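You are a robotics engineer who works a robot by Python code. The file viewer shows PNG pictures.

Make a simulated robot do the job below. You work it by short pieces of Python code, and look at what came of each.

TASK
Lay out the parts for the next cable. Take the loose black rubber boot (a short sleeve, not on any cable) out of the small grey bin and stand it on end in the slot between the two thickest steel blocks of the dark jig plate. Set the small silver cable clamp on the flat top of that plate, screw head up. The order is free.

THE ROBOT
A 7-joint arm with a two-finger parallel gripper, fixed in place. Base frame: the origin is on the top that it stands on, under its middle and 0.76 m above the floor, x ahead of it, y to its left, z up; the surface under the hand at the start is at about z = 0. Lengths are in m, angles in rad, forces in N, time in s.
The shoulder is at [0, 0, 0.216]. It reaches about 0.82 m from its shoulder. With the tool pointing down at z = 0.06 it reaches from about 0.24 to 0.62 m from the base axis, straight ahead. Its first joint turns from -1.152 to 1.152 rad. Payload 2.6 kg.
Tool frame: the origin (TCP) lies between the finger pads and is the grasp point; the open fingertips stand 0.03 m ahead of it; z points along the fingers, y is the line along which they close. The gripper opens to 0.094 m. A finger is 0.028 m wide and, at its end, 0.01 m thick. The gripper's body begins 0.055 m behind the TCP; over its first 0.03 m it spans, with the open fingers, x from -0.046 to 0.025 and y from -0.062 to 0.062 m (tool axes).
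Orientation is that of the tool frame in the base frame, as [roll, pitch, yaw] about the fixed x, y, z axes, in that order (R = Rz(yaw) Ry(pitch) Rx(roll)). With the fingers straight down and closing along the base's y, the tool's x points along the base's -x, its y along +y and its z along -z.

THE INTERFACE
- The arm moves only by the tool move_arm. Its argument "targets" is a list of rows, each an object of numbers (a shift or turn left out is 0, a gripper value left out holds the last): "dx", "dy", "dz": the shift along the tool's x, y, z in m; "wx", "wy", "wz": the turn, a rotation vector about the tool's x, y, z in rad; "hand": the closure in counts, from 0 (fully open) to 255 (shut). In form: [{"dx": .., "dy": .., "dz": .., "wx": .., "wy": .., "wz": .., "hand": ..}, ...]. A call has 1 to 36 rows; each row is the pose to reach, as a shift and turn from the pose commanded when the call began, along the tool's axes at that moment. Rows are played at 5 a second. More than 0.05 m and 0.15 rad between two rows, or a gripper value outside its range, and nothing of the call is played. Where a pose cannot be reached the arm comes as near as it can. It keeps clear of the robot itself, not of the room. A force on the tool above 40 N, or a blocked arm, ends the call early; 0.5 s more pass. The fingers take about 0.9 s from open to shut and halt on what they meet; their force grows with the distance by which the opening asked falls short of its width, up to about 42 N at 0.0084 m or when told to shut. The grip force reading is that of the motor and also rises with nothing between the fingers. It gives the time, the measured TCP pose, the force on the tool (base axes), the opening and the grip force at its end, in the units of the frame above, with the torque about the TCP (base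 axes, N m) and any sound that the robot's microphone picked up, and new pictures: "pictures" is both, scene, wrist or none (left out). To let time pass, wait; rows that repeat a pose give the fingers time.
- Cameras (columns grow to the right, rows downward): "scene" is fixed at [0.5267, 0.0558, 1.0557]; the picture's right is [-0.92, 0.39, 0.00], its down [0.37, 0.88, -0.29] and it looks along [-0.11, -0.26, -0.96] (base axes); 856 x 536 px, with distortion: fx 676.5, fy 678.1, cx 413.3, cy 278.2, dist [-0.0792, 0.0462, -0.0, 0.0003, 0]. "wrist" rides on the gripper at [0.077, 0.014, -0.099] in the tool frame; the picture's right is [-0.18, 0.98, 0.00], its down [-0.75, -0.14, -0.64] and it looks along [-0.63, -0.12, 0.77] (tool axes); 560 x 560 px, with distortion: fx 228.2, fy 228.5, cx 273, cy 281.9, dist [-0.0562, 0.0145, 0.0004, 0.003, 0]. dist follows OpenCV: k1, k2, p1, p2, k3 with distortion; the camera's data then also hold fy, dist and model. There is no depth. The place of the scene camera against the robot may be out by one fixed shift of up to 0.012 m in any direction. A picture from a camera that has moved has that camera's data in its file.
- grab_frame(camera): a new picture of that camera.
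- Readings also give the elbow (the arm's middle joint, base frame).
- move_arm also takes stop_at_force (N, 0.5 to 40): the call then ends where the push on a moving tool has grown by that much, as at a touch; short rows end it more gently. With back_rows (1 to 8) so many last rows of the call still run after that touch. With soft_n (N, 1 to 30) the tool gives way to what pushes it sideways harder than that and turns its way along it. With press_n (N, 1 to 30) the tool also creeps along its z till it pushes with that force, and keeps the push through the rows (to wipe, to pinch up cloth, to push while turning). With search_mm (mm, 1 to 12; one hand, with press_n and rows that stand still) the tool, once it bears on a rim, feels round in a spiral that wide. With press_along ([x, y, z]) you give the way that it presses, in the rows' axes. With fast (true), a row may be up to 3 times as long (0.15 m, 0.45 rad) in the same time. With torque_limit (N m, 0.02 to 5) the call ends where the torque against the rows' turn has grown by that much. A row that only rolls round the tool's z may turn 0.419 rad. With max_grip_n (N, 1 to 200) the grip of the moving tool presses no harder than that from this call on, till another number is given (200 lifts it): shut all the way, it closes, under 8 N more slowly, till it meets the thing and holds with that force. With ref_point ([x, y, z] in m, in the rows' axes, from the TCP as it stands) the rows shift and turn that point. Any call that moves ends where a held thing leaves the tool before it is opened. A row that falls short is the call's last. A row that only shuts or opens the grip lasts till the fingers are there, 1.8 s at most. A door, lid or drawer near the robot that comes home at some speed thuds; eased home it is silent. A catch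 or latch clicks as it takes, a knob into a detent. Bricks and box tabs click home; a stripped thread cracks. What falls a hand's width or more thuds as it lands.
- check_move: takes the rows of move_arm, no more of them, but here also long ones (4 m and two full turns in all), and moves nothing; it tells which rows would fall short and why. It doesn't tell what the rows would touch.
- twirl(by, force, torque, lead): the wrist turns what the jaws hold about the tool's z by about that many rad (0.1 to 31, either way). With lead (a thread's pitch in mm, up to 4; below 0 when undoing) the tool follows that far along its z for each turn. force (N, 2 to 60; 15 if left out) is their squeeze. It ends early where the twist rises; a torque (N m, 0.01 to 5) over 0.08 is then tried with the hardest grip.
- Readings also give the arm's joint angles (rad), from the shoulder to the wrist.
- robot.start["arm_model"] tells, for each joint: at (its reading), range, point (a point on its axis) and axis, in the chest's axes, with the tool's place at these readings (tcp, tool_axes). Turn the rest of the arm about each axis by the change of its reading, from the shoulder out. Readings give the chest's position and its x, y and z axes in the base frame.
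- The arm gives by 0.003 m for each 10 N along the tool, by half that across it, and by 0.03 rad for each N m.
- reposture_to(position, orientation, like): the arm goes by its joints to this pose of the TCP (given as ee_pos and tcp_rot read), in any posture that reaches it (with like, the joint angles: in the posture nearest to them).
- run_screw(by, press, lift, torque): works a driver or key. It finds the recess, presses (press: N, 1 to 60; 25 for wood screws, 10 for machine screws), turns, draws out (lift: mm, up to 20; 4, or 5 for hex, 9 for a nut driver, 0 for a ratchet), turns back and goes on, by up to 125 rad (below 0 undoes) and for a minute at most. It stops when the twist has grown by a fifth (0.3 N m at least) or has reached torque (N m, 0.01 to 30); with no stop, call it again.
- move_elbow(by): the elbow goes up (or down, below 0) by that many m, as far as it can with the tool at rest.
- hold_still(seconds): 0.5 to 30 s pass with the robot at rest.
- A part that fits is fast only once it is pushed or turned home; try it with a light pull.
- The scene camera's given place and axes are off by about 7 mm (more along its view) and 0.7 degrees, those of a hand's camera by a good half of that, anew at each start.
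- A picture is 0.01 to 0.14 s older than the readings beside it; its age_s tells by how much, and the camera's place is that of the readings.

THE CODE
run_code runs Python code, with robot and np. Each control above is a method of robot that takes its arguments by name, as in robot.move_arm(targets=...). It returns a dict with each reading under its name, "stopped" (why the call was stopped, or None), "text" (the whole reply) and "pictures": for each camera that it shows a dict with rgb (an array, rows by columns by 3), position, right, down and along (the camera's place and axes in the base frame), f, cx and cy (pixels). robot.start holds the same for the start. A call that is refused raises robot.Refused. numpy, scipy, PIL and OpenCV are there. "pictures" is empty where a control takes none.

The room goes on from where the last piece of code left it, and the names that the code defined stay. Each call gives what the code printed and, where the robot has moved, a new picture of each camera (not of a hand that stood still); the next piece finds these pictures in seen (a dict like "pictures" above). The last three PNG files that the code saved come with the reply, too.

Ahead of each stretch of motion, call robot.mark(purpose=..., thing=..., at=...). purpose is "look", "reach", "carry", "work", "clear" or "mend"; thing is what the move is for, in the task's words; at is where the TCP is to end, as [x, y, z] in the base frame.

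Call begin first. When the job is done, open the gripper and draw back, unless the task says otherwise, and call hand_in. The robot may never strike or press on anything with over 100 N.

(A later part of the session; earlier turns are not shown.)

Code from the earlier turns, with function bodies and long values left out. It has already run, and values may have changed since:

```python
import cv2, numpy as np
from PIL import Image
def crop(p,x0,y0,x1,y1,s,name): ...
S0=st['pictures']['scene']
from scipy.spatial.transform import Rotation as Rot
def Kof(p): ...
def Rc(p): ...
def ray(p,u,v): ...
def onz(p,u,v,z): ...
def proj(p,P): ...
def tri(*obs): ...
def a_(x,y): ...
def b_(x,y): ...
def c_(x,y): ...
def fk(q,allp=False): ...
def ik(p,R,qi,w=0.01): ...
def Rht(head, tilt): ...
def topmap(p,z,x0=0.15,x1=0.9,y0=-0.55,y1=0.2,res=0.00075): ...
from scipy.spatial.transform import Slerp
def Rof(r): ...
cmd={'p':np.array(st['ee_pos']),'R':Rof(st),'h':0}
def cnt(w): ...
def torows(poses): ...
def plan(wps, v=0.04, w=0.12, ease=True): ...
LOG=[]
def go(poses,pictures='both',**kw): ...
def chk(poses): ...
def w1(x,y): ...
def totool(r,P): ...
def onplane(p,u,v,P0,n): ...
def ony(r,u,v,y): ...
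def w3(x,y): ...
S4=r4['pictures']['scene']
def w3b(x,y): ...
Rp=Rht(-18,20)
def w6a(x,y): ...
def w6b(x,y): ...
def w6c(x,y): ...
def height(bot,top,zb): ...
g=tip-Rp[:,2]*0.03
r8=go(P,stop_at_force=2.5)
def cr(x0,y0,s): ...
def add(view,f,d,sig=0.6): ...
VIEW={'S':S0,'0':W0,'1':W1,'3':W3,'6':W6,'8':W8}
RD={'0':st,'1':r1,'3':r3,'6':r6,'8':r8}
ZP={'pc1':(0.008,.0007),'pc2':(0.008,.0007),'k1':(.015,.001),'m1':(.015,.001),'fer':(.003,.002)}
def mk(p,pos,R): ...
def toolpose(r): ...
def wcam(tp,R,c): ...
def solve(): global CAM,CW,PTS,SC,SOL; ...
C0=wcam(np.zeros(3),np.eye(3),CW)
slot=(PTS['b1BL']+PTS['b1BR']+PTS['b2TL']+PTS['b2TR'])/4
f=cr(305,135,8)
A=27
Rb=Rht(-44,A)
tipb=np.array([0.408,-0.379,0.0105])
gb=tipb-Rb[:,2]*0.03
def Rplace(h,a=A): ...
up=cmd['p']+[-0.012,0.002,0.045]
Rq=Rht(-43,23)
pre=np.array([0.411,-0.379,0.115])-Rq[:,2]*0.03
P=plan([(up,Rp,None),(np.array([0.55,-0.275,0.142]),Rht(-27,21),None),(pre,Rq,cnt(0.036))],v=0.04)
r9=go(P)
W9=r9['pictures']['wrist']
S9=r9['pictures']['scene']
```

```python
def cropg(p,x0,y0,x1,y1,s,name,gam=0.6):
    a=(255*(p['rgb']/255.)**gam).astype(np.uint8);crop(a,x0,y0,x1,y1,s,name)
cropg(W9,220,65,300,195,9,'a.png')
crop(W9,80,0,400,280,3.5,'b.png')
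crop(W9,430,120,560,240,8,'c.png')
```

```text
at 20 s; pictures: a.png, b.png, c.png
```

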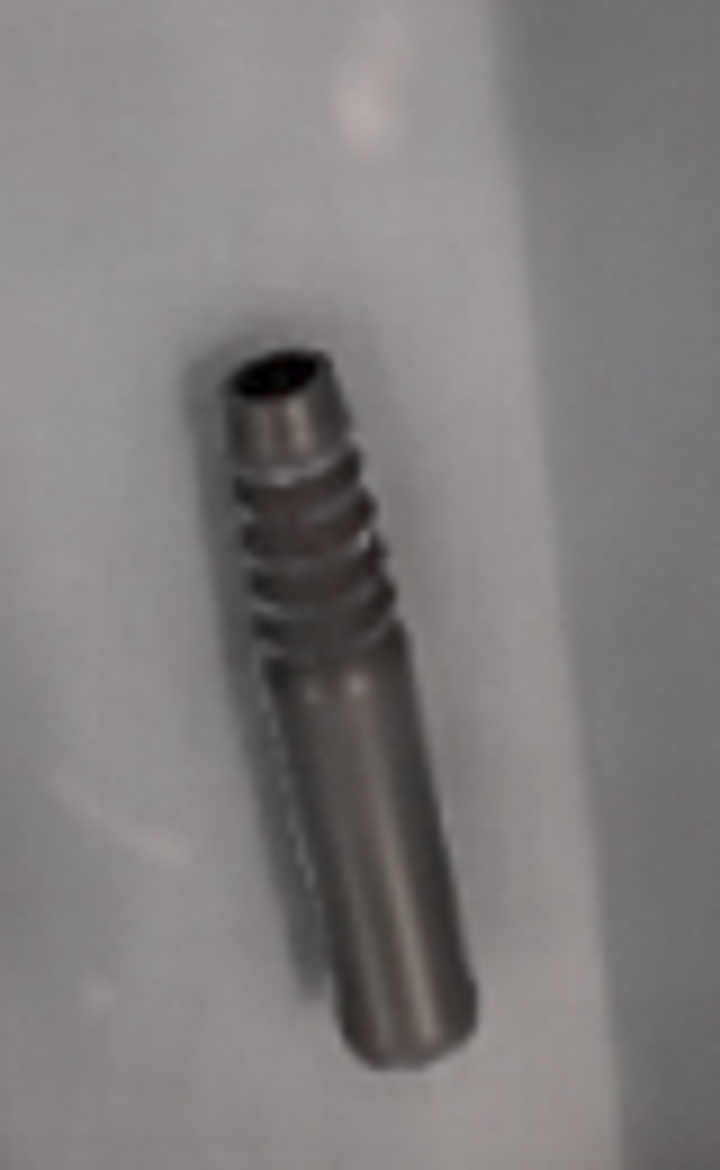

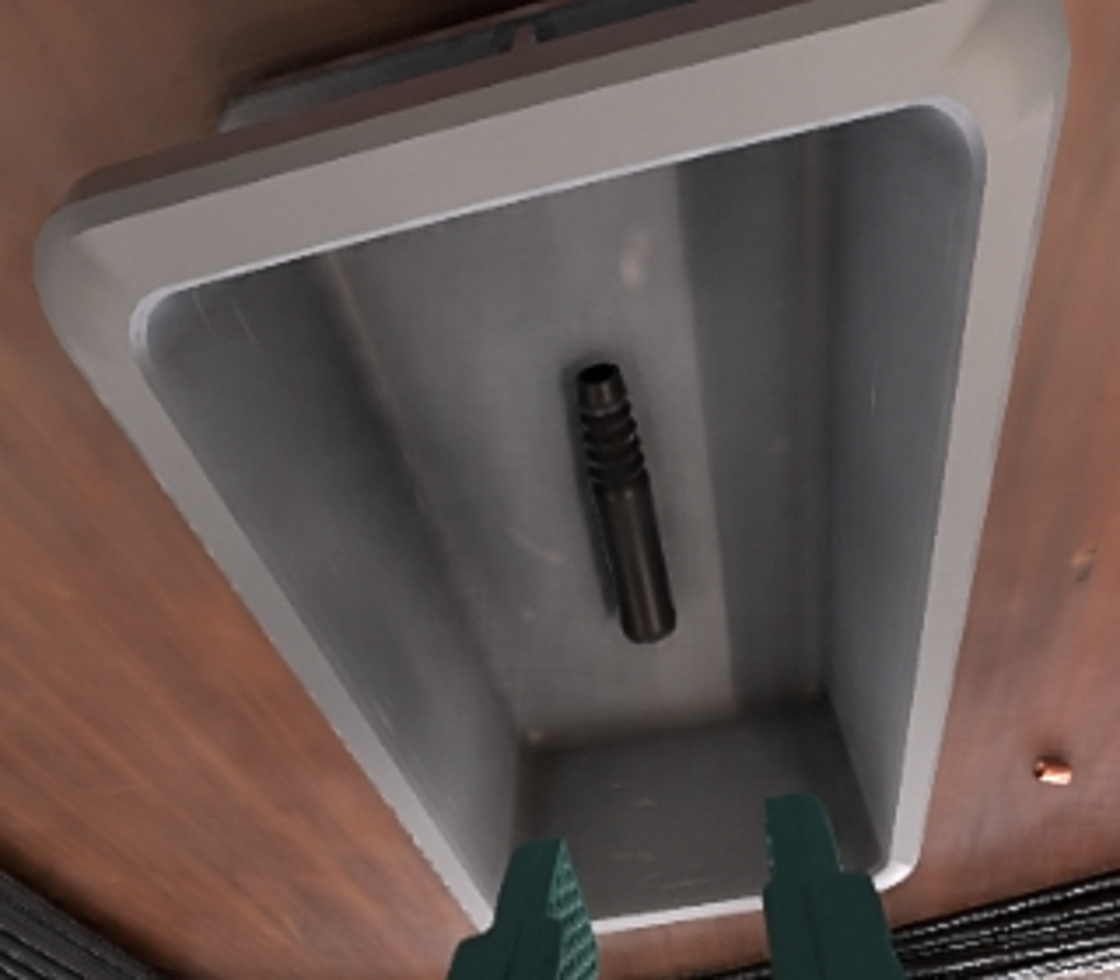

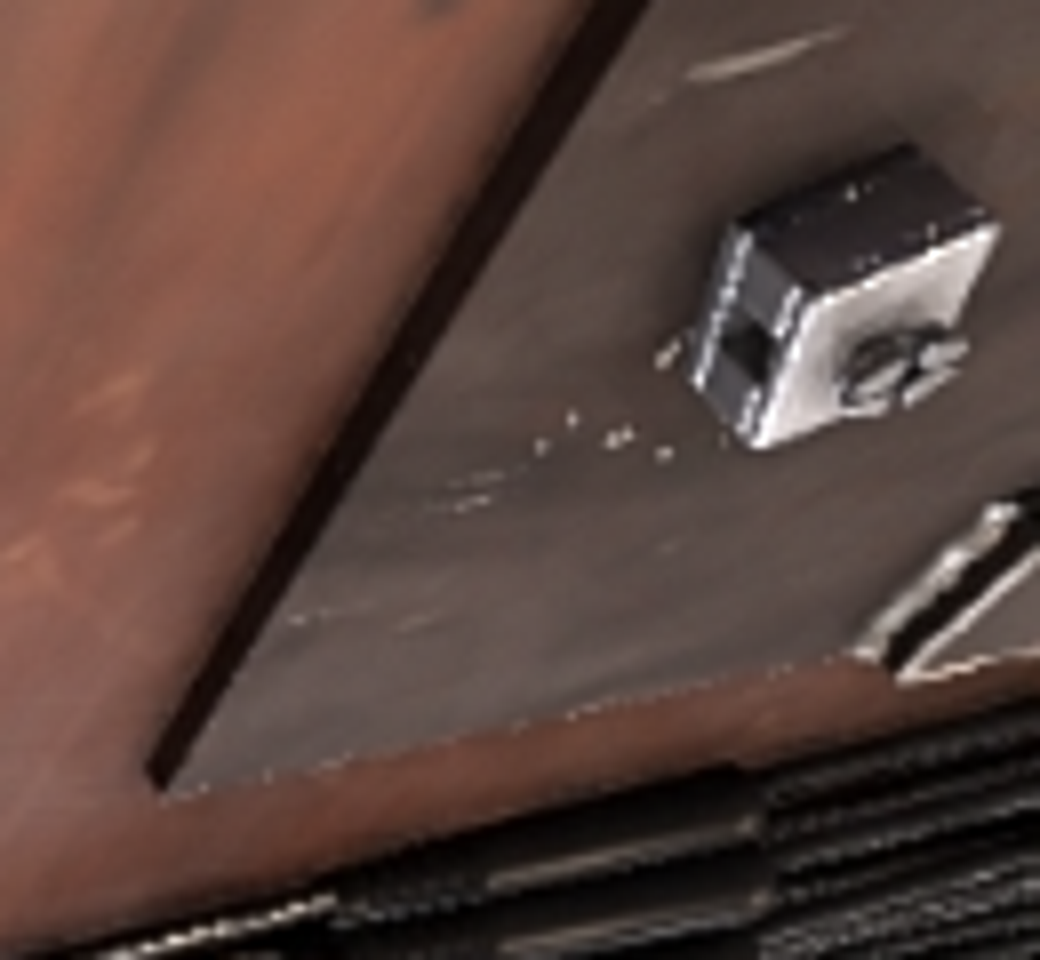

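```python
VIEW['9']=W9;RD['9']=r9
add('9',cr(220,65,9),dict(thin=(280,376),fat=(408,1022),spot=(364,108),spot2=(100,995)),0.6)
add('S',cr(305,135,8),dict(spot=(806,720),spot2=(560,415)),0.7)
add('9',cr(80,0,3.5),dict(iA=(150,308),iB=(962,118),iC=(885,866),fer=(1052,771)),1.0)
add('9',cr(430,120,8),dict(pc1=(163,797),n1=(812,298),n2=(1000,222),n4=(757,450)))
add('S',cr(230,300,10),dict(n1=(612,361),n2=(617,470),n4=(441,375)))
ZP['n1']=(0.0233,0.001)
solve()
for k in ('fat','thin','spot','spot2','iA','iB','iC','iD','n1','n2','n4','b1BL','b1BR','b2TL','b2TR'): print(k,PTS[k])
c9=CAM['9'];f=cr(220,65,9)
for z in (0.0105,0.0125):
    E=[onz(c9,*f(*q),z) for q in [(268,672),(408,635),(338,1010),(478,1000)]]
    F=onz(c9,*f(408,1022),z);T=onz(c9,*f(280,376),z);M=(E[0]+E[1])/2
    print(z,F,T,M,np.linalg.norm(F-T),np.linalg.norm(F-M),np.degrees(np.arctan2(*(F-T)[1::-1])),np.linalg.norm(E[0]-E[1]),np.linalg.norm(E[2]-E[3]))
f=cr(80,0,3.5)
u=np.array([np.cos(np.radians(-44)),np.sin(np.radians(-44)),0]);v=np.array([-u[1],u[0],0])
for q in [(165,385),(440,820),(975,240),(897,820),(560,188),(680,905)]:
    X=onz(c9,*f(*q),0.075);print(q,(X-F)@u,(X-F)@v)
print(totool(r8,(PTS['n2']+PTS['n4'])/2))
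```

```text
rms 0.5280819726231621 wrist [ 0.0045  0.0022 -0.0037 -0.0004 -0.0028  0.0061] scene [ 0.0006 -0.0007 -0.0048 -0.0107 -0.001  -0.0072] tip [0.0124 0.0299 0.0011]
fat [ 0.4278 -0.3986  0.0107]
thin [ 0.3816 -0.3519  0.0112]
spot [ 0.3789 -0.3349  0.0028]
spot2 [ 0.3998 -0.4185  0.0045]
iA [ 0.3116 -0.352   0.0808]
iB [ 0.3859 -0.2803  0.0745]
iC [ 0.5    -0.3897  0.0749]
iD [ 0.4227 -0.4708  0.0744]
n1 [ 0.6182 -0.2282  0.0238]
n2 [ 0.6238 -0.2133  0.0238]
n4 [ 0.6431 -0.2362  0.0247]
b1BL [ 0.6596 -0.1084  0.0193]
b1BR [ 0.635  -0.0907  0.0189]
b2TL [ 0.6695 -0.0928  0.0185]
b2TR [ 0.6457 -0.0757  0.0195]
0.0105 [ 0.428  -0.399   0.0105] [ 0.3817 -0.3522  0.0105] [ 0.3988 -0.3692  0.0105] 0.06580183403106031 0.0417757842688196 -45.32106774933996 0.01363259276135467 0.015499143643563133
0.0125 [ 0.427  -0.3978  0.0125] [ 0.3812 -0.3515  0.0125] [ 0.3981 -0.3682  0.0125] 0.06512910154748539 0.04134868481911142 -45.32106774934002 0.013493218409241812 0.01534068639764968
(165, 385) -0.1049721934118222 -0.054115834952679534
(440, 820) -0.005183788460722317 -0.055746031656041195
(975, 240) -0.09889590500573722 0.05917858300435001
(897, 820) 0.02514089344577968 0.0585750916216595
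(560, 188) -0.11397111582442519 0.006811653341041739
(680, 905) 0.049810565109795736 -0.003848013172513269
[0.0037 0.0026 0.0197]
at 20 s; pictures: none, as the robot has not moved
```

```python
A=27;Rb=Rht(-45.3,A)
u=np.array([np.cos(np.radians(-45.3)),np.sin(np.radians(-45.3)),0])
Fb=np.array([0.4279,-0.3988,0.0107])
tipb=Fb-0.0275*u;tipb[2]=0.0098;gb=tipb-Rb[:,2]*0.03
robot.mark(purpose='reach',thing='black rubber boot',at=gb.tolist())
P=plan([(gb+[0,0,0.06],Rb,cnt(0.032)),(gb+[0,0,0.012],Rb,cnt(0.032))],v=0.03)
r10=go(P)
if not r10['stopped']:
    r11=go([(gb+[0,0,z],Rb,None) for z in (0.008,0.005,0.003,0.0015,0)],stop_at_force=3)
crop(LOG[-1]['pictures']['scene'],305,105,475,262,6,'a.png')
```

```text
t: 21.6
ee_pos: [0.3988, -0.3687, 0.0484]
tcp_rot: [3.14, 0.477, 2.355]
force: [-0.1, 0.9, -0.1]
torque: [0.01, 0.02, -0.01]
grip_width: 0.0314
grip_force: 0.1
joint angles: [0.705, 0.703, -0.044, 1.691, -0.065, 0.318, -0.038]
elbow: [0.1663, -0.1437, 0.4329]
joints allow a turn about the tool's z of: [4.189, -3.665]
chest position: [-0.0004, 0.0007, 0.2159]
chest axes: [[1.0, 0.0, 0.0], [0.0, 1.0, 0.0], [0.0, 0.0, 1.0]]
err [-0.0002  0.0009 -0.0001] [-0.0034 -0.0058 -0.0036]
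t: 22.8
ee_pos: [0.4001, -0.3689, 0.0367]
tcp_rot: [3.138, 0.473, 2.352]
force: [-0.2, 0.5, 2.3]
torque: [0.0, 0.05, 0.0]
grip_width: 0.0314
grip_force: 0.0
joint angles: [0.707, 0.728, -0.042, 1.691, -0.058, 0.288, -0.03]
elbow: [0.1726, -0.1472, 0.4295]
joints allow a turn about the tool's z of: [4.189, -3.665]
chest position: [-0.0004, 0.0007, 0.2159]
chest axes: [[1.0, 0.0, 0.0], [0.0, 1.0, 0.0], [0.0, 0.0, 1.0]]
err [0.0011 0.0007 0.0002] [-0.0041 -0.0018 -0.0009]
at 23 s; pictures: scene, wrist, a.png
```

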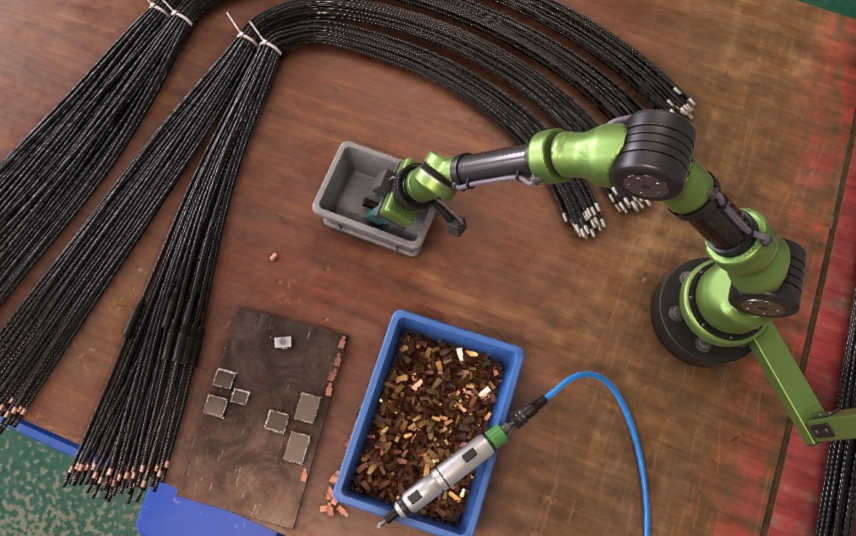

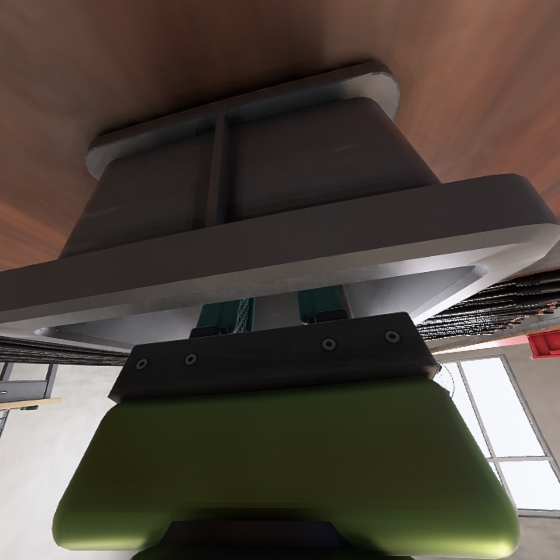

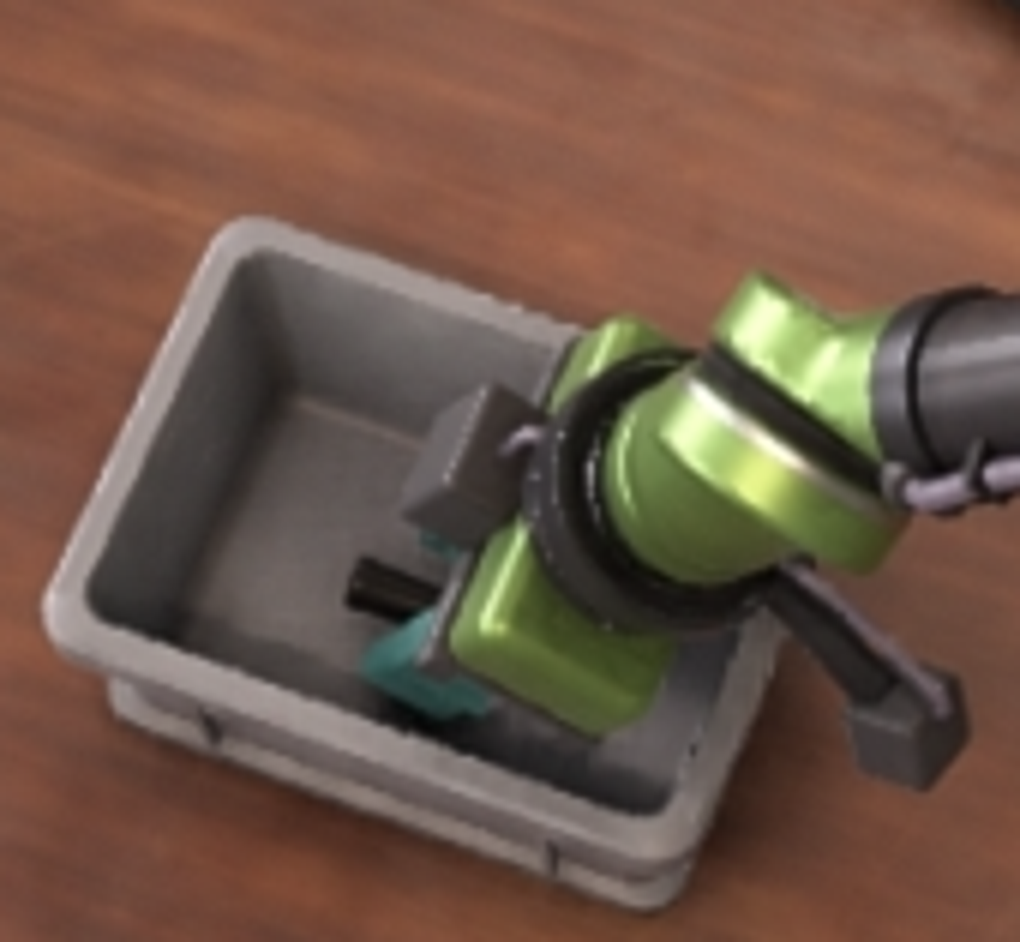

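```python
r12=go([(gb+[0,0,0.0005],Rb,None),(gb+[0,0,0.0005],Rb,255)],max_grip_n=18)
crop(r12['pictures']['scene'],335,165,435,245,10,'a.png')
```

```text
t: 24.5
ee_pos: [0.3999, -0.3689, 0.0369]
tcp_rot: [-3.141, 0.475, 2.355]
force: [0.4, 0.6, 2.5]
torque: [0.03, 0.01, 0.0]
grip_width: 0.0132
grip_force: 15.6
joint angles: [0.705, 0.726, -0.044, 1.693, -0.056, 0.286, -0.03]
elbow: [0.1726, -0.1472, 0.4295]
joints allow a turn about the tool's z of: [4.189, -3.665]
chest position: [-0.0004, 0.0007, 0.2159]
chest axes: [[1.0, 0.0, 0.0], [0.0, 1.0, 0.0], [0.0, 0.0, 1.0]]
err [ 0.0009  0.0007 -0.0001] [-0.0012 -0.0038 -0.0036]
at 25 s; pictures: scene, wrist, a.png
```

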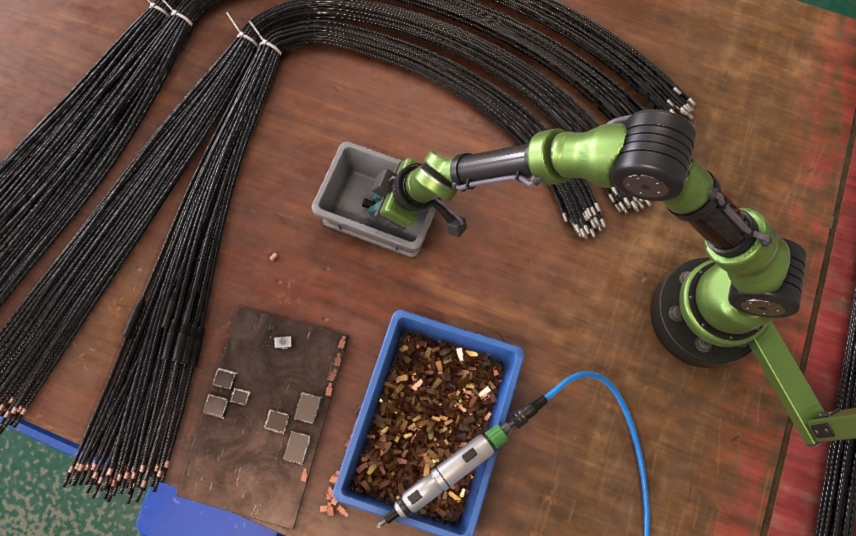

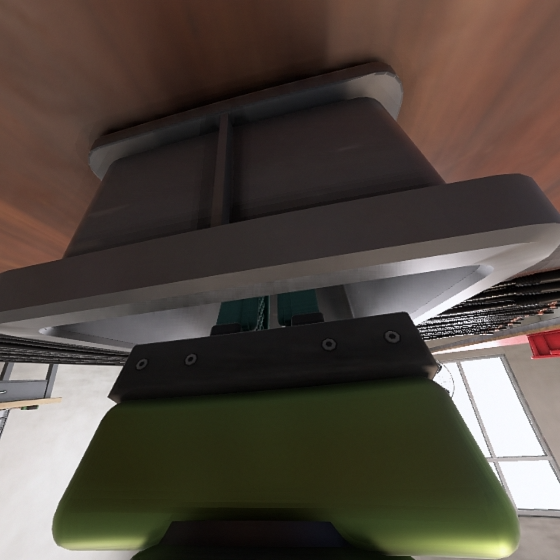

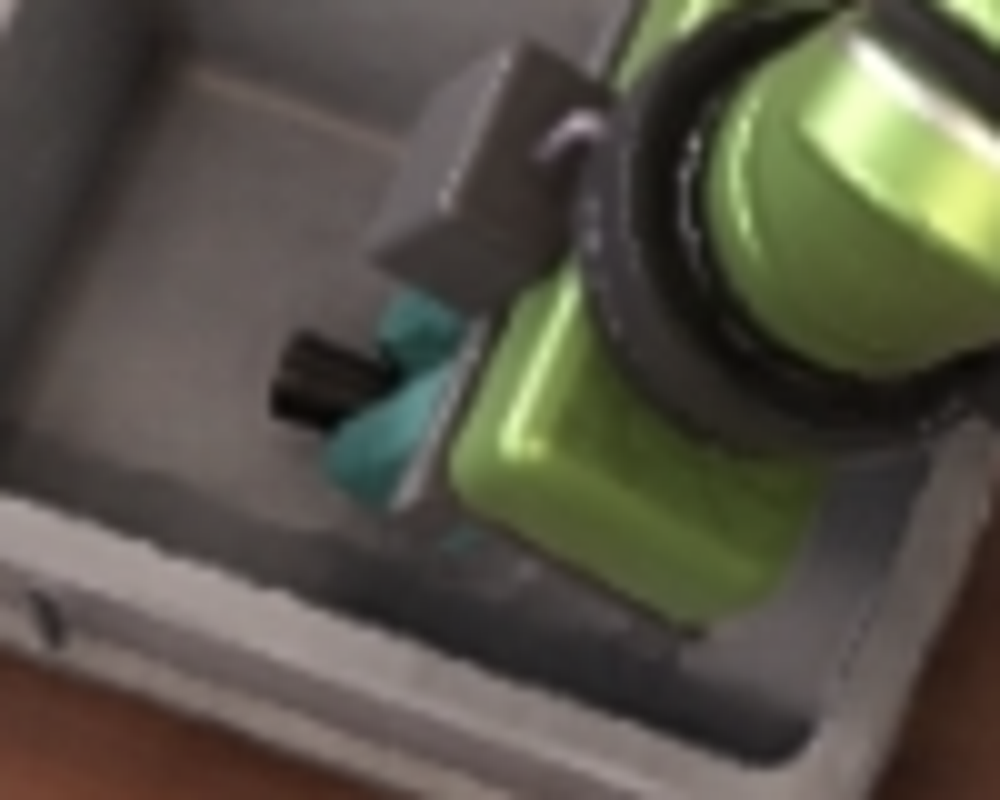

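```python
S12=r12['pictures']['scene']
def scene(p): return mk(p,SC['position'],Rc(SC))
Fb2=onz(SC,*cr(335,165,10)(284,372),0.0107);print(Fb2)
gtrue=gb+[0,0,0.0005]
Ft=Rb.T@(Fb-gtrue);Ft[1]=0;Dt=Rb.T@u;print('fat end in tool',Ft,'dir',Dt)
slot=(PTS['b1BL']+PTS['b1BR']+PTS['b2TL']+PTS['b2TR'])/4;print(slot)
H=51;Rs=Rplace(H)
def tcp_for(bottom,R=Rs): return np.array(bottom)-R@Ft
def boxpts(x0,x1,y0,y1,z0,z1,n=4): return np.array([[x,y,z] for x in np.linspace(x0,x1,n) for y in np.linspace(y0,y1,n) for z in np.linspace(z0,z1,n)])
ring=np.array([[0.045*np.cos(a),0.045*np.sin(a),z] for a in np.linspace(0,6.28,16) for z in (-.125,-.15)]+[[0.058*np.cos(a),0.058*np.sin(a),z] for a in np.linspace(0,6.28,16) for z in (-.18,-.22)])
HP=np.vstack([boxpts(-.025,.025,-.05,.05,-.125,-.055),boxpts(-.046,0,-.018,.018,-.10,-.055),boxpts(.065,.11,0,.032,-.13,-.093),boxpts(-.014,.014,-.025,.025,-.055,.03),ring,[Ft,Ft-Dt*.066]])
def dbox(Pw,c,hd,hx,hy,zt):
    a=np.radians(hd);d=Pw[:,:2]-c;x=d@[np.cos(a),np.sin(a)];y=d@[-np.sin(a),np.cos(a)]
    q=np.c_[np.abs(x)-hx,np.abs(y)-hy,Pw[:,2]-zt];return (np.linalg.norm(np.maximum(q,0),axis=1)+np.minimum(q.max(1),0)).min()
bc=(onz(SC,334,497,.075)+onz(SC,526,349,.075))[:2]/2;print(bc,onz(SC,334,497,.075),onz(SC,526,349,.075))
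def clear(p,R):
    Pw=HP@R.T+p
    return np.array([dbox(Pw,np.array([0.405,-0.376]),-44,0.091,0.067,0.075),dbox(Pw,bc,49.3,0.143,0.102,0.076),dbox(Pw,np.array([0.633,-0.225]),-18,.014,.01,.03),Pw[:,2].min()])
pre=tcp_for([slot[0],slot[1],0.042]);print(pre)
sl=Slerp([0,1],Rot.from_matrix([Rb,Rs]))
P=plan([(gtrue+[0,0,0.05],Rb,None),(gtrue+[0.004,0.004,0.105],Rb,None),(np.array([0.48,-0.285,0.168]),sl(0.35).as_matrix(),None),(np.array([0.60,-0.155,0.135]),sl(0.88).as_matrix(),None),(pre,Rs,None)],v=0.035,w=0.125)
q=np.array(r12['joint angles'])
for p,R,h in P:
    q,e,_=ik(p,R,q);print(p.round(3),clear(p,R).round(3),q.round(2))
print(clear(tcp_for([slot[0],slot[1],0.008]),Rs))
chk(P+[(tcp_for([slot[0],slot[1],0.006]),Rs,None)])
```

```text
[ 0.4289 -0.3979  0.0107]
fat end in tool [-0.0247  0.      0.0421] dir [-0.891  0.     0.454]
[ 0.6524 -0.0919  0.0191]
[ 0.4712 -0.0175] [0.6387 0.0231 0.075 ] [ 0.3038 -0.0582  0.075 ]
[ 0.6359 -0.1123  0.0831]
[ 0.399 -0.37   0.049] [-0.059  0.122  0.225  0.016] [ 0.7   0.7  -0.05  1.69 -0.07  0.32 -0.04]
[ 0.399 -0.37   0.074] [-0.034  0.126  0.231  0.041] [ 0.7   0.65 -0.05  1.68 -0.08  0.39 -0.06]
[ 0.4   -0.369  0.111] [0.003 0.141 0.236 0.078] [ 0.69  0.58 -0.06  1.66 -0.11  0.5  -0.08]
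[ 0.403 -0.366  0.142] [0.034 0.155 0.241 0.109] [ 0.68  0.53 -0.07  1.63 -0.14  0.59 -0.09]
[ 0.409 -0.359  0.15 ] [0.041 0.156 0.235 0.116] [ 0.68  0.55 -0.06  1.55 -0.13  0.75 -0.09]
[ 0.421 -0.347  0.157] [0.046 0.145 0.223 0.121] [ 0.67  0.57 -0.06  1.47 -0.13  0.9  -0.06]
[ 0.435 -0.332  0.162] [0.051 0.132 0.207 0.126] [ 0.65  0.61 -0.05  1.39 -0.12  1.03 -0.01]
[ 0.451 -0.316  0.165] [0.053 0.119 0.19  0.128] [ 0.63  0.64 -0.05  1.3  -0.11  1.16  0.04]
[ 0.467 -0.299  0.167] [0.058 0.108 0.175 0.128] [ 0.62  0.69 -0.04  1.22 -0.1   1.27  0.09]
[ 0.481 -0.284  0.168] [0.065 0.099 0.162 0.126] [ 0.61  0.73 -0.03  1.15 -0.07  1.36  0.15]
[ 0.494 -0.27   0.168] [0.077 0.087 0.15  0.124] [ 0.61  0.78 -0.02  1.08 -0.04  1.44  0.2 ]
[ 0.507 -0.256  0.166] [0.093 0.081 0.136 0.121] [ 0.6   0.82 -0.01  1.03 -0.01  1.5   0.27]
[ 0.52  -0.242  0.164] [0.11  0.079 0.122 0.118] [0.6  0.86 0.01 0.98 0.04 1.54 0.33]
[ 0.533 -0.228  0.161] [0.12  0.079 0.109 0.115] [0.6  0.9  0.02 0.94 0.1  1.57 0.4 ]
[ 0.546 -0.214  0.157] [0.124 0.078 0.1   0.111] [0.6  0.94 0.04 0.91 0.16 1.58 0.48]
[ 0.56  -0.2    0.153] [0.129 0.076 0.092 0.106] [0.59 0.97 0.06 0.9  0.23 1.57 0.56]
[ 0.574 -0.185  0.147] [0.134 0.073 0.086 0.101] [0.59 1.   0.08 0.89 0.32 1.54 0.63]
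[ 0.588 -0.169  0.141] [0.137 0.07  0.087 0.096] [0.58 1.03 0.1  0.9  0.4  1.5  0.71]
[ 0.602 -0.152  0.134] [0.126 0.067 0.094 0.089] [0.57 1.06 0.13 0.91 0.5  1.44 0.77]
[ 0.618 -0.134  0.114] [0.11  0.059 0.081 0.071] [0.55 1.12 0.16 0.91 0.6  1.36 0.82]
[ 0.63  -0.119  0.093] [0.09  0.043 0.059 0.051] [0.54 1.17 0.18 0.91 0.68 1.3  0.84]
[ 0.636 -0.112  0.083] [0.084 0.038 0.053 0.042] [0.53 1.2  0.2  0.9  0.71 1.27 0.85]
[0.0654 0.0362 0.0323 0.008 ]
23 every row is in reach
at 25 s; pictures: scene, wrist
```

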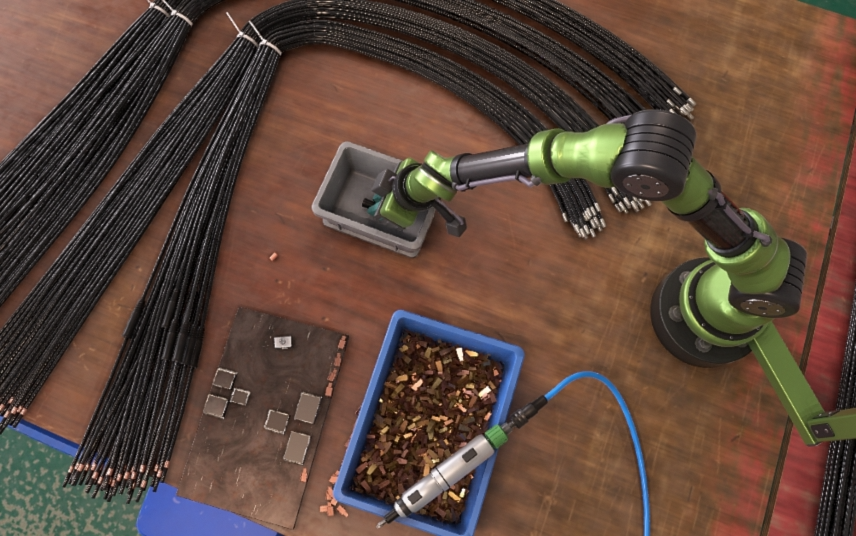

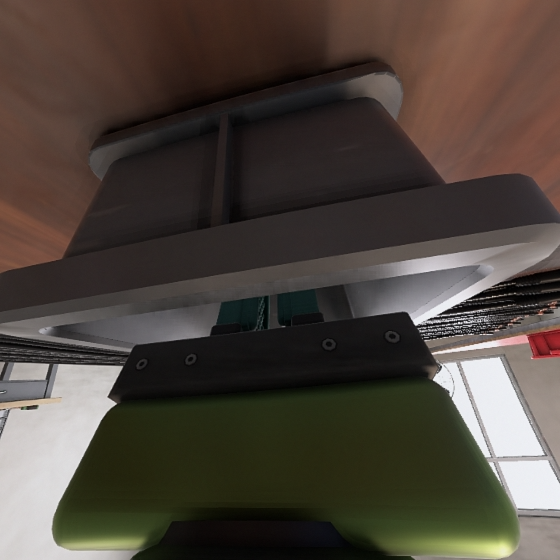

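```python
robot.mark(purpose='carry',thing='black rubber boot',at=pre.tolist())
r13=go(P)
W13=r13['pictures']['wrist'];S13=r13['pictures']['scene']
cropg(W13,190,150,350,330,6,'a.png',0.7)
crop(S13,255,375,335,470,11,'b.png')
```

```text
t: 29.3
ee_pos: [0.6369, -0.1126, 0.084]
tcp_rot: [-3.138, -1.099, 0.884]
force: [0.0, -1.2, 0.2]
torque: [0.0, 0.01, 0.0]
grip_width: 0.0132
grip_force: 14.7
joint angles: [0.52, 1.199, 0.171, 0.902, 0.735, 1.281, 0.848]
elbow: [0.2628, -0.1422, 0.3045]
joints allow a turn about the tool's z of: [2.269, -4.363]
chest position: [-0.0004, 0.0007, 0.2159]
chest axes: [[1.0, 0.0, 0.0], [0.0, 1.0, 0.0], [0.0, 0.0, 1.0]]
err [ 0.001  -0.0003  0.0009] [-0.0019 -0.0006  0.0028]
at 29 s; pictures: scene, wrist, a.png, b.png
```

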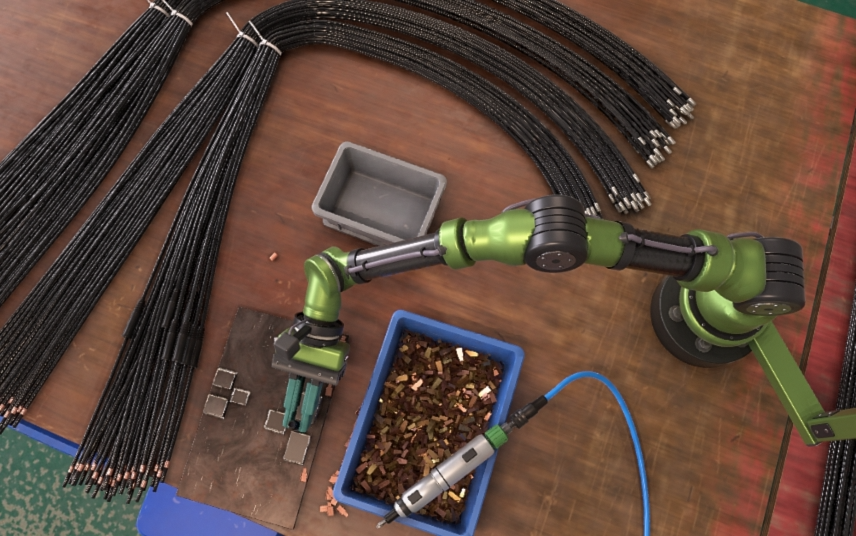

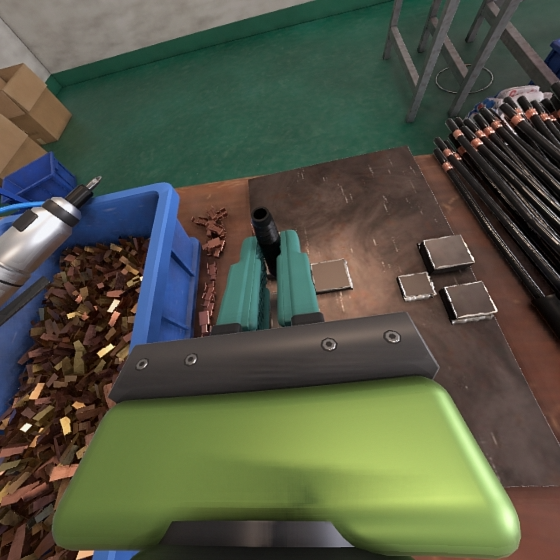

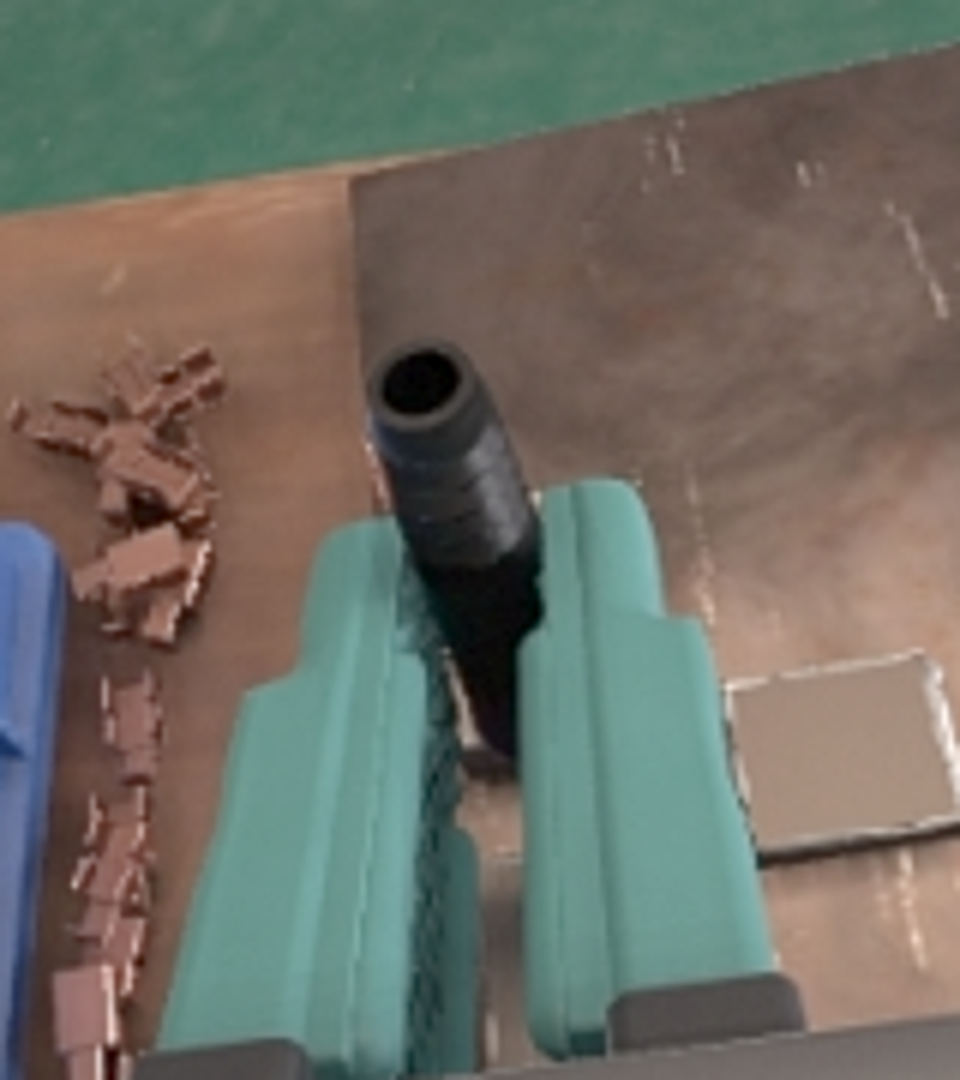

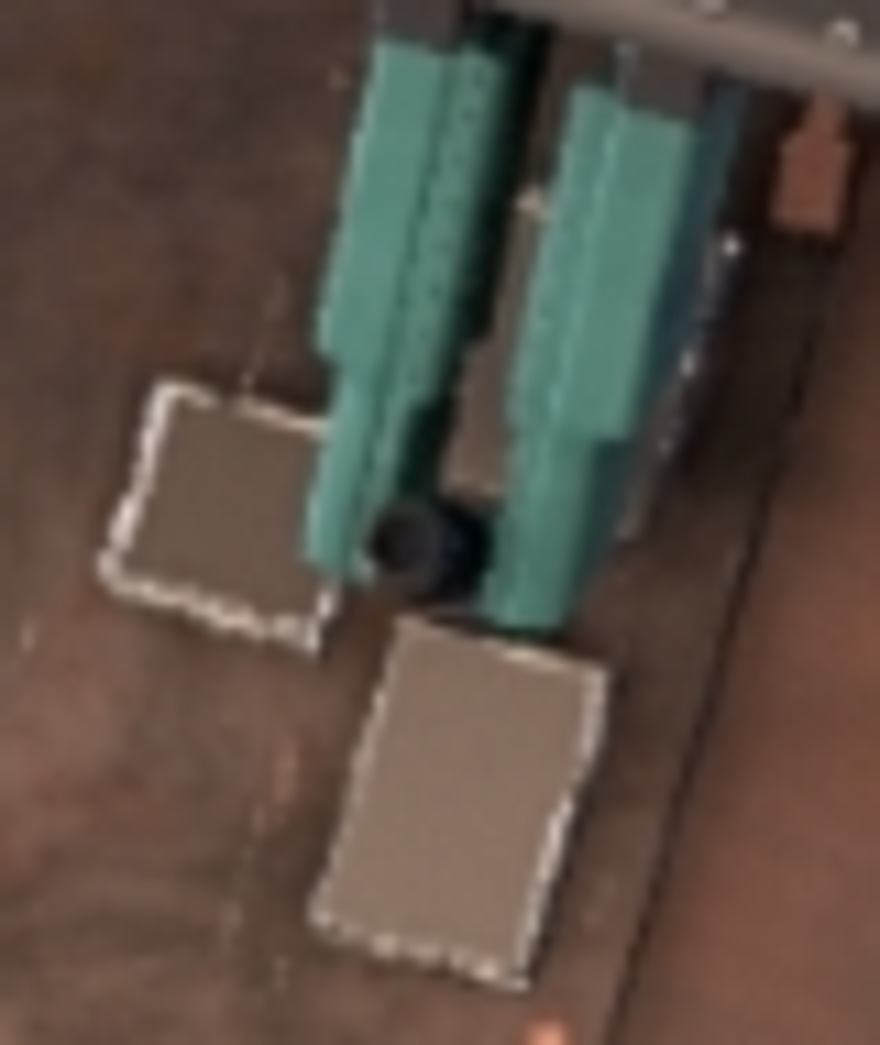

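```python
crop(W13,300,225,510,335,6,'a.png')
crop(S0,198,360,258,425,14,'b.png')
cropg(W13,240,195,300,305,10,'c.png',0.5)
```

```text
at 29 s; pictures: a.png, b.png, c.png
```

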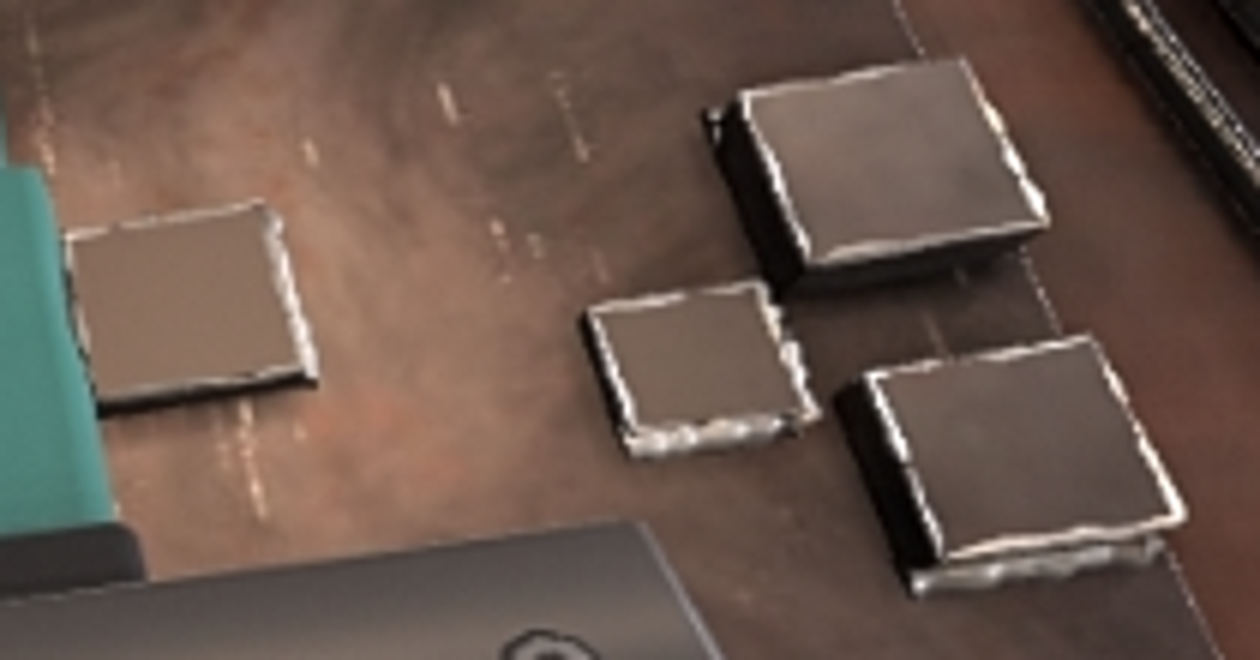

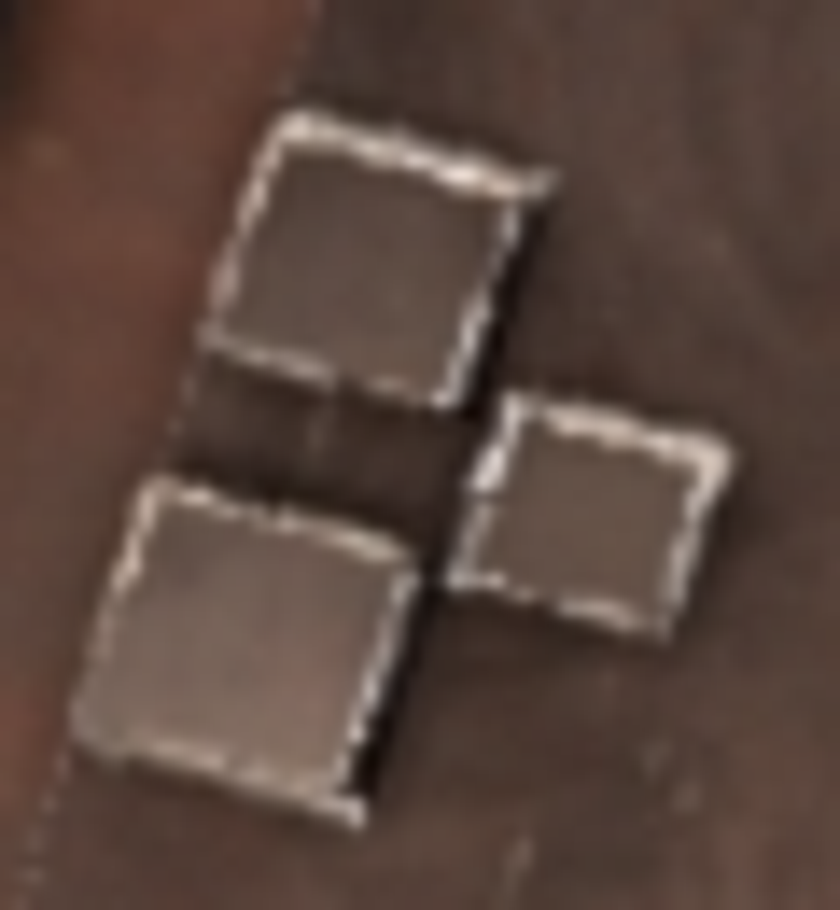

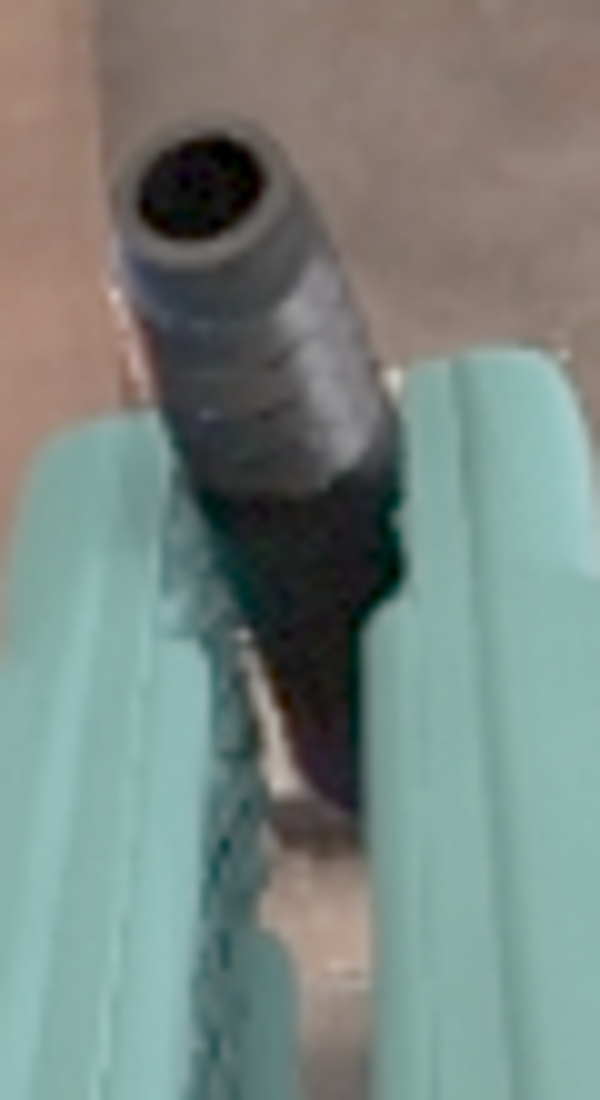

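```python
VIEW['13']=W13;RD['13']=r13
add('13',cr(300,225,6),dict(b3BR=(63,233),b3BL=(268,202),b3TL=(318,378),b6BR=(738,95),b6BL=(965,57),b6TL=(1050,222),b6TR=(806,264),b5BR=(863,375),b5BL=(1093,335),b5TL=(1187,518),b5TR=(942,562),b4BR=(587,308),b4BL=(765,281)),0.5)
add('S',cr(198,360,14),dict(b5TL=(280,122),b5TR=(525,195),b5BR=(452,410),b5BL=(200,340),b6TL=(148,475),b6TR=(420,552),b6BR=(345,800),b6BL=(75,730),b4BL=(445,588),b4BR=(668,638)))
add('6',cr(300,215,12),dict(b5TR=(222,403),b5BR=(472,425),b5BL=(357,598),b5TL=(137,582),b6TR=(628,432),b6BR=(878,452),b6BL=(730,628),b6TL=(497,615),b4BR=(752,200),b4BL=(645,358)))
add('13',cr(190,150,6),dict(pc3=(350,178)));add('S',cr(170,290,4),dict(pc3=(497,953)));ZP['pc3']=(0.008,0.0007)
add('13',cr(240,195,10),dict(top=(203,190)),0.4);add('S',cr(255,375,11),dict(top=(400,546)),0.4)
solve()
c13=CAM['13'];slot=(PTS['b1BL']+PTS['b1BR']+PTS['b2TL']+PTS['b2TR'])/4
n=(PTS['b2TL']+PTS['b2TR']-PTS['b1BL']-PTS['b1BR']+PTS['b2BL']+PTS['b2BR']-PTS['b1TL']-PTS['b1TR']);n[2]=0;n/=np.linalg.norm(n);t=np.array([n[1],-n[0],0])
print('slot',slot,np.degrees(np.arctan2(n[1],n[0])),'top',PTS['top'],(PTS['top']-slot)@n,(PTS['top']-slot)@t)
i=[v for v in VIEW if v!='S'].index('13');e=SOL.x[15+6*i:21+6*i];tp,Rt=toolpose(r13);tp=tp+e[:3];Rt=Rot.from_rotvec(e[3:]).as_matrix()@Rt
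print('tcp',tp,cmd['p'],Rot.from_matrix(Rt@Rs.T).as_rotvec())
print('top in tool',Rt.T@(PTS['top']-tp),'expected',Ft-Dt*0.066)
f=cr(240,195,10)
for nm,q,z in [('b2 top edge',(300,797),0.0192),('b2 foot',(320,850),0.008),('b1 edge',(345,980),0.0192)]:
    print(nm,(onz(c13,*f(*q),z)-slot)@n)
def circ(c,d,r):
    a=np.cross(d,[1,0,0.]);a/=np.linalg.norm(a);b=np.cross(d,a)
    return np.array([c+r*(a*np.cos(x)+b*np.sin(x)) for x in np.linspace(0,2*np.pi,40)])
def overlay(pic,cam,x0,y0,x1,y1,s,curves,name,gam=0.55):
    a=(255*(pic['rgb']/255.)**gam).astype(np.uint8)
    im=np.array(Image.fromarray(a).crop((x0,y0,x1,y1)).resize(((x1-x0)*s,(y1-y0)*s),Image.BICUBIC))
    for c,col in curves:
        uv=(proj(cam,c)+.5-[x0,y0])*s;cv2.polylines(im,[np.round(uv).astype(np.int32)],True,col,1,cv2.LINE_AA)
    Image.fromarray(im).save(name)
Fw=tp+Rt@Ft;Dw=Rt@Dt;print('bottom',Fw,(Fw-slot)@n,(Fw-slot)@t)
blk=[(np.array([PTS[b+k] for k in ('TL','TR','BR','BL')]),(255,255,0)) for b in ('b1','b2')]
cv=[(circ(Fw,Dw,0.0077),(255,0,0)),(circ(Fw-Dw*0.042,Dw,0.007),(255,0,255)),(circ(Fw-Dw*0.066,Dw,0.0048),(0,255,0))]+blk
overlay(W13,c13,240,195,300,305,10,cv,'a.png');overlay(S13,SC,275,405,320,445,22,cv,'b.png')
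```

```text
rms 0.537747444598747 wrist [ 0.0045  0.0023 -0.0031  0.0005 -0.0041  0.0069] scene [-0.0038 -0.0015 -0.0038 -0.0101 -0.0056 -0.0081] tip [0.0125 0.0299 0.001 ]
slot [ 0.6529 -0.0924  0.0186] 53.386485235469536 top [ 0.6539 -0.0893  0.1073] 0.0031439765364432064 -0.0009780584483202023
tcp [ 0.6366 -0.111   0.0837] [ 0.6359 -0.1123  0.0831] [0.0004 0.0001 0.0002]
top in tool [ 0.0336 -0.0002  0.014 ] expected [ 0.0341 -0.      0.0122]
b2 top edge 0.009225871668915111
b2 foot 0.008797073979863559
b1 edge -0.008826974592647282
bottom [ 0.6532 -0.0905  0.0426] 0.0017343592356497647 -0.0009097764643277991
at 29 s; pictures: a.png, b.png
```

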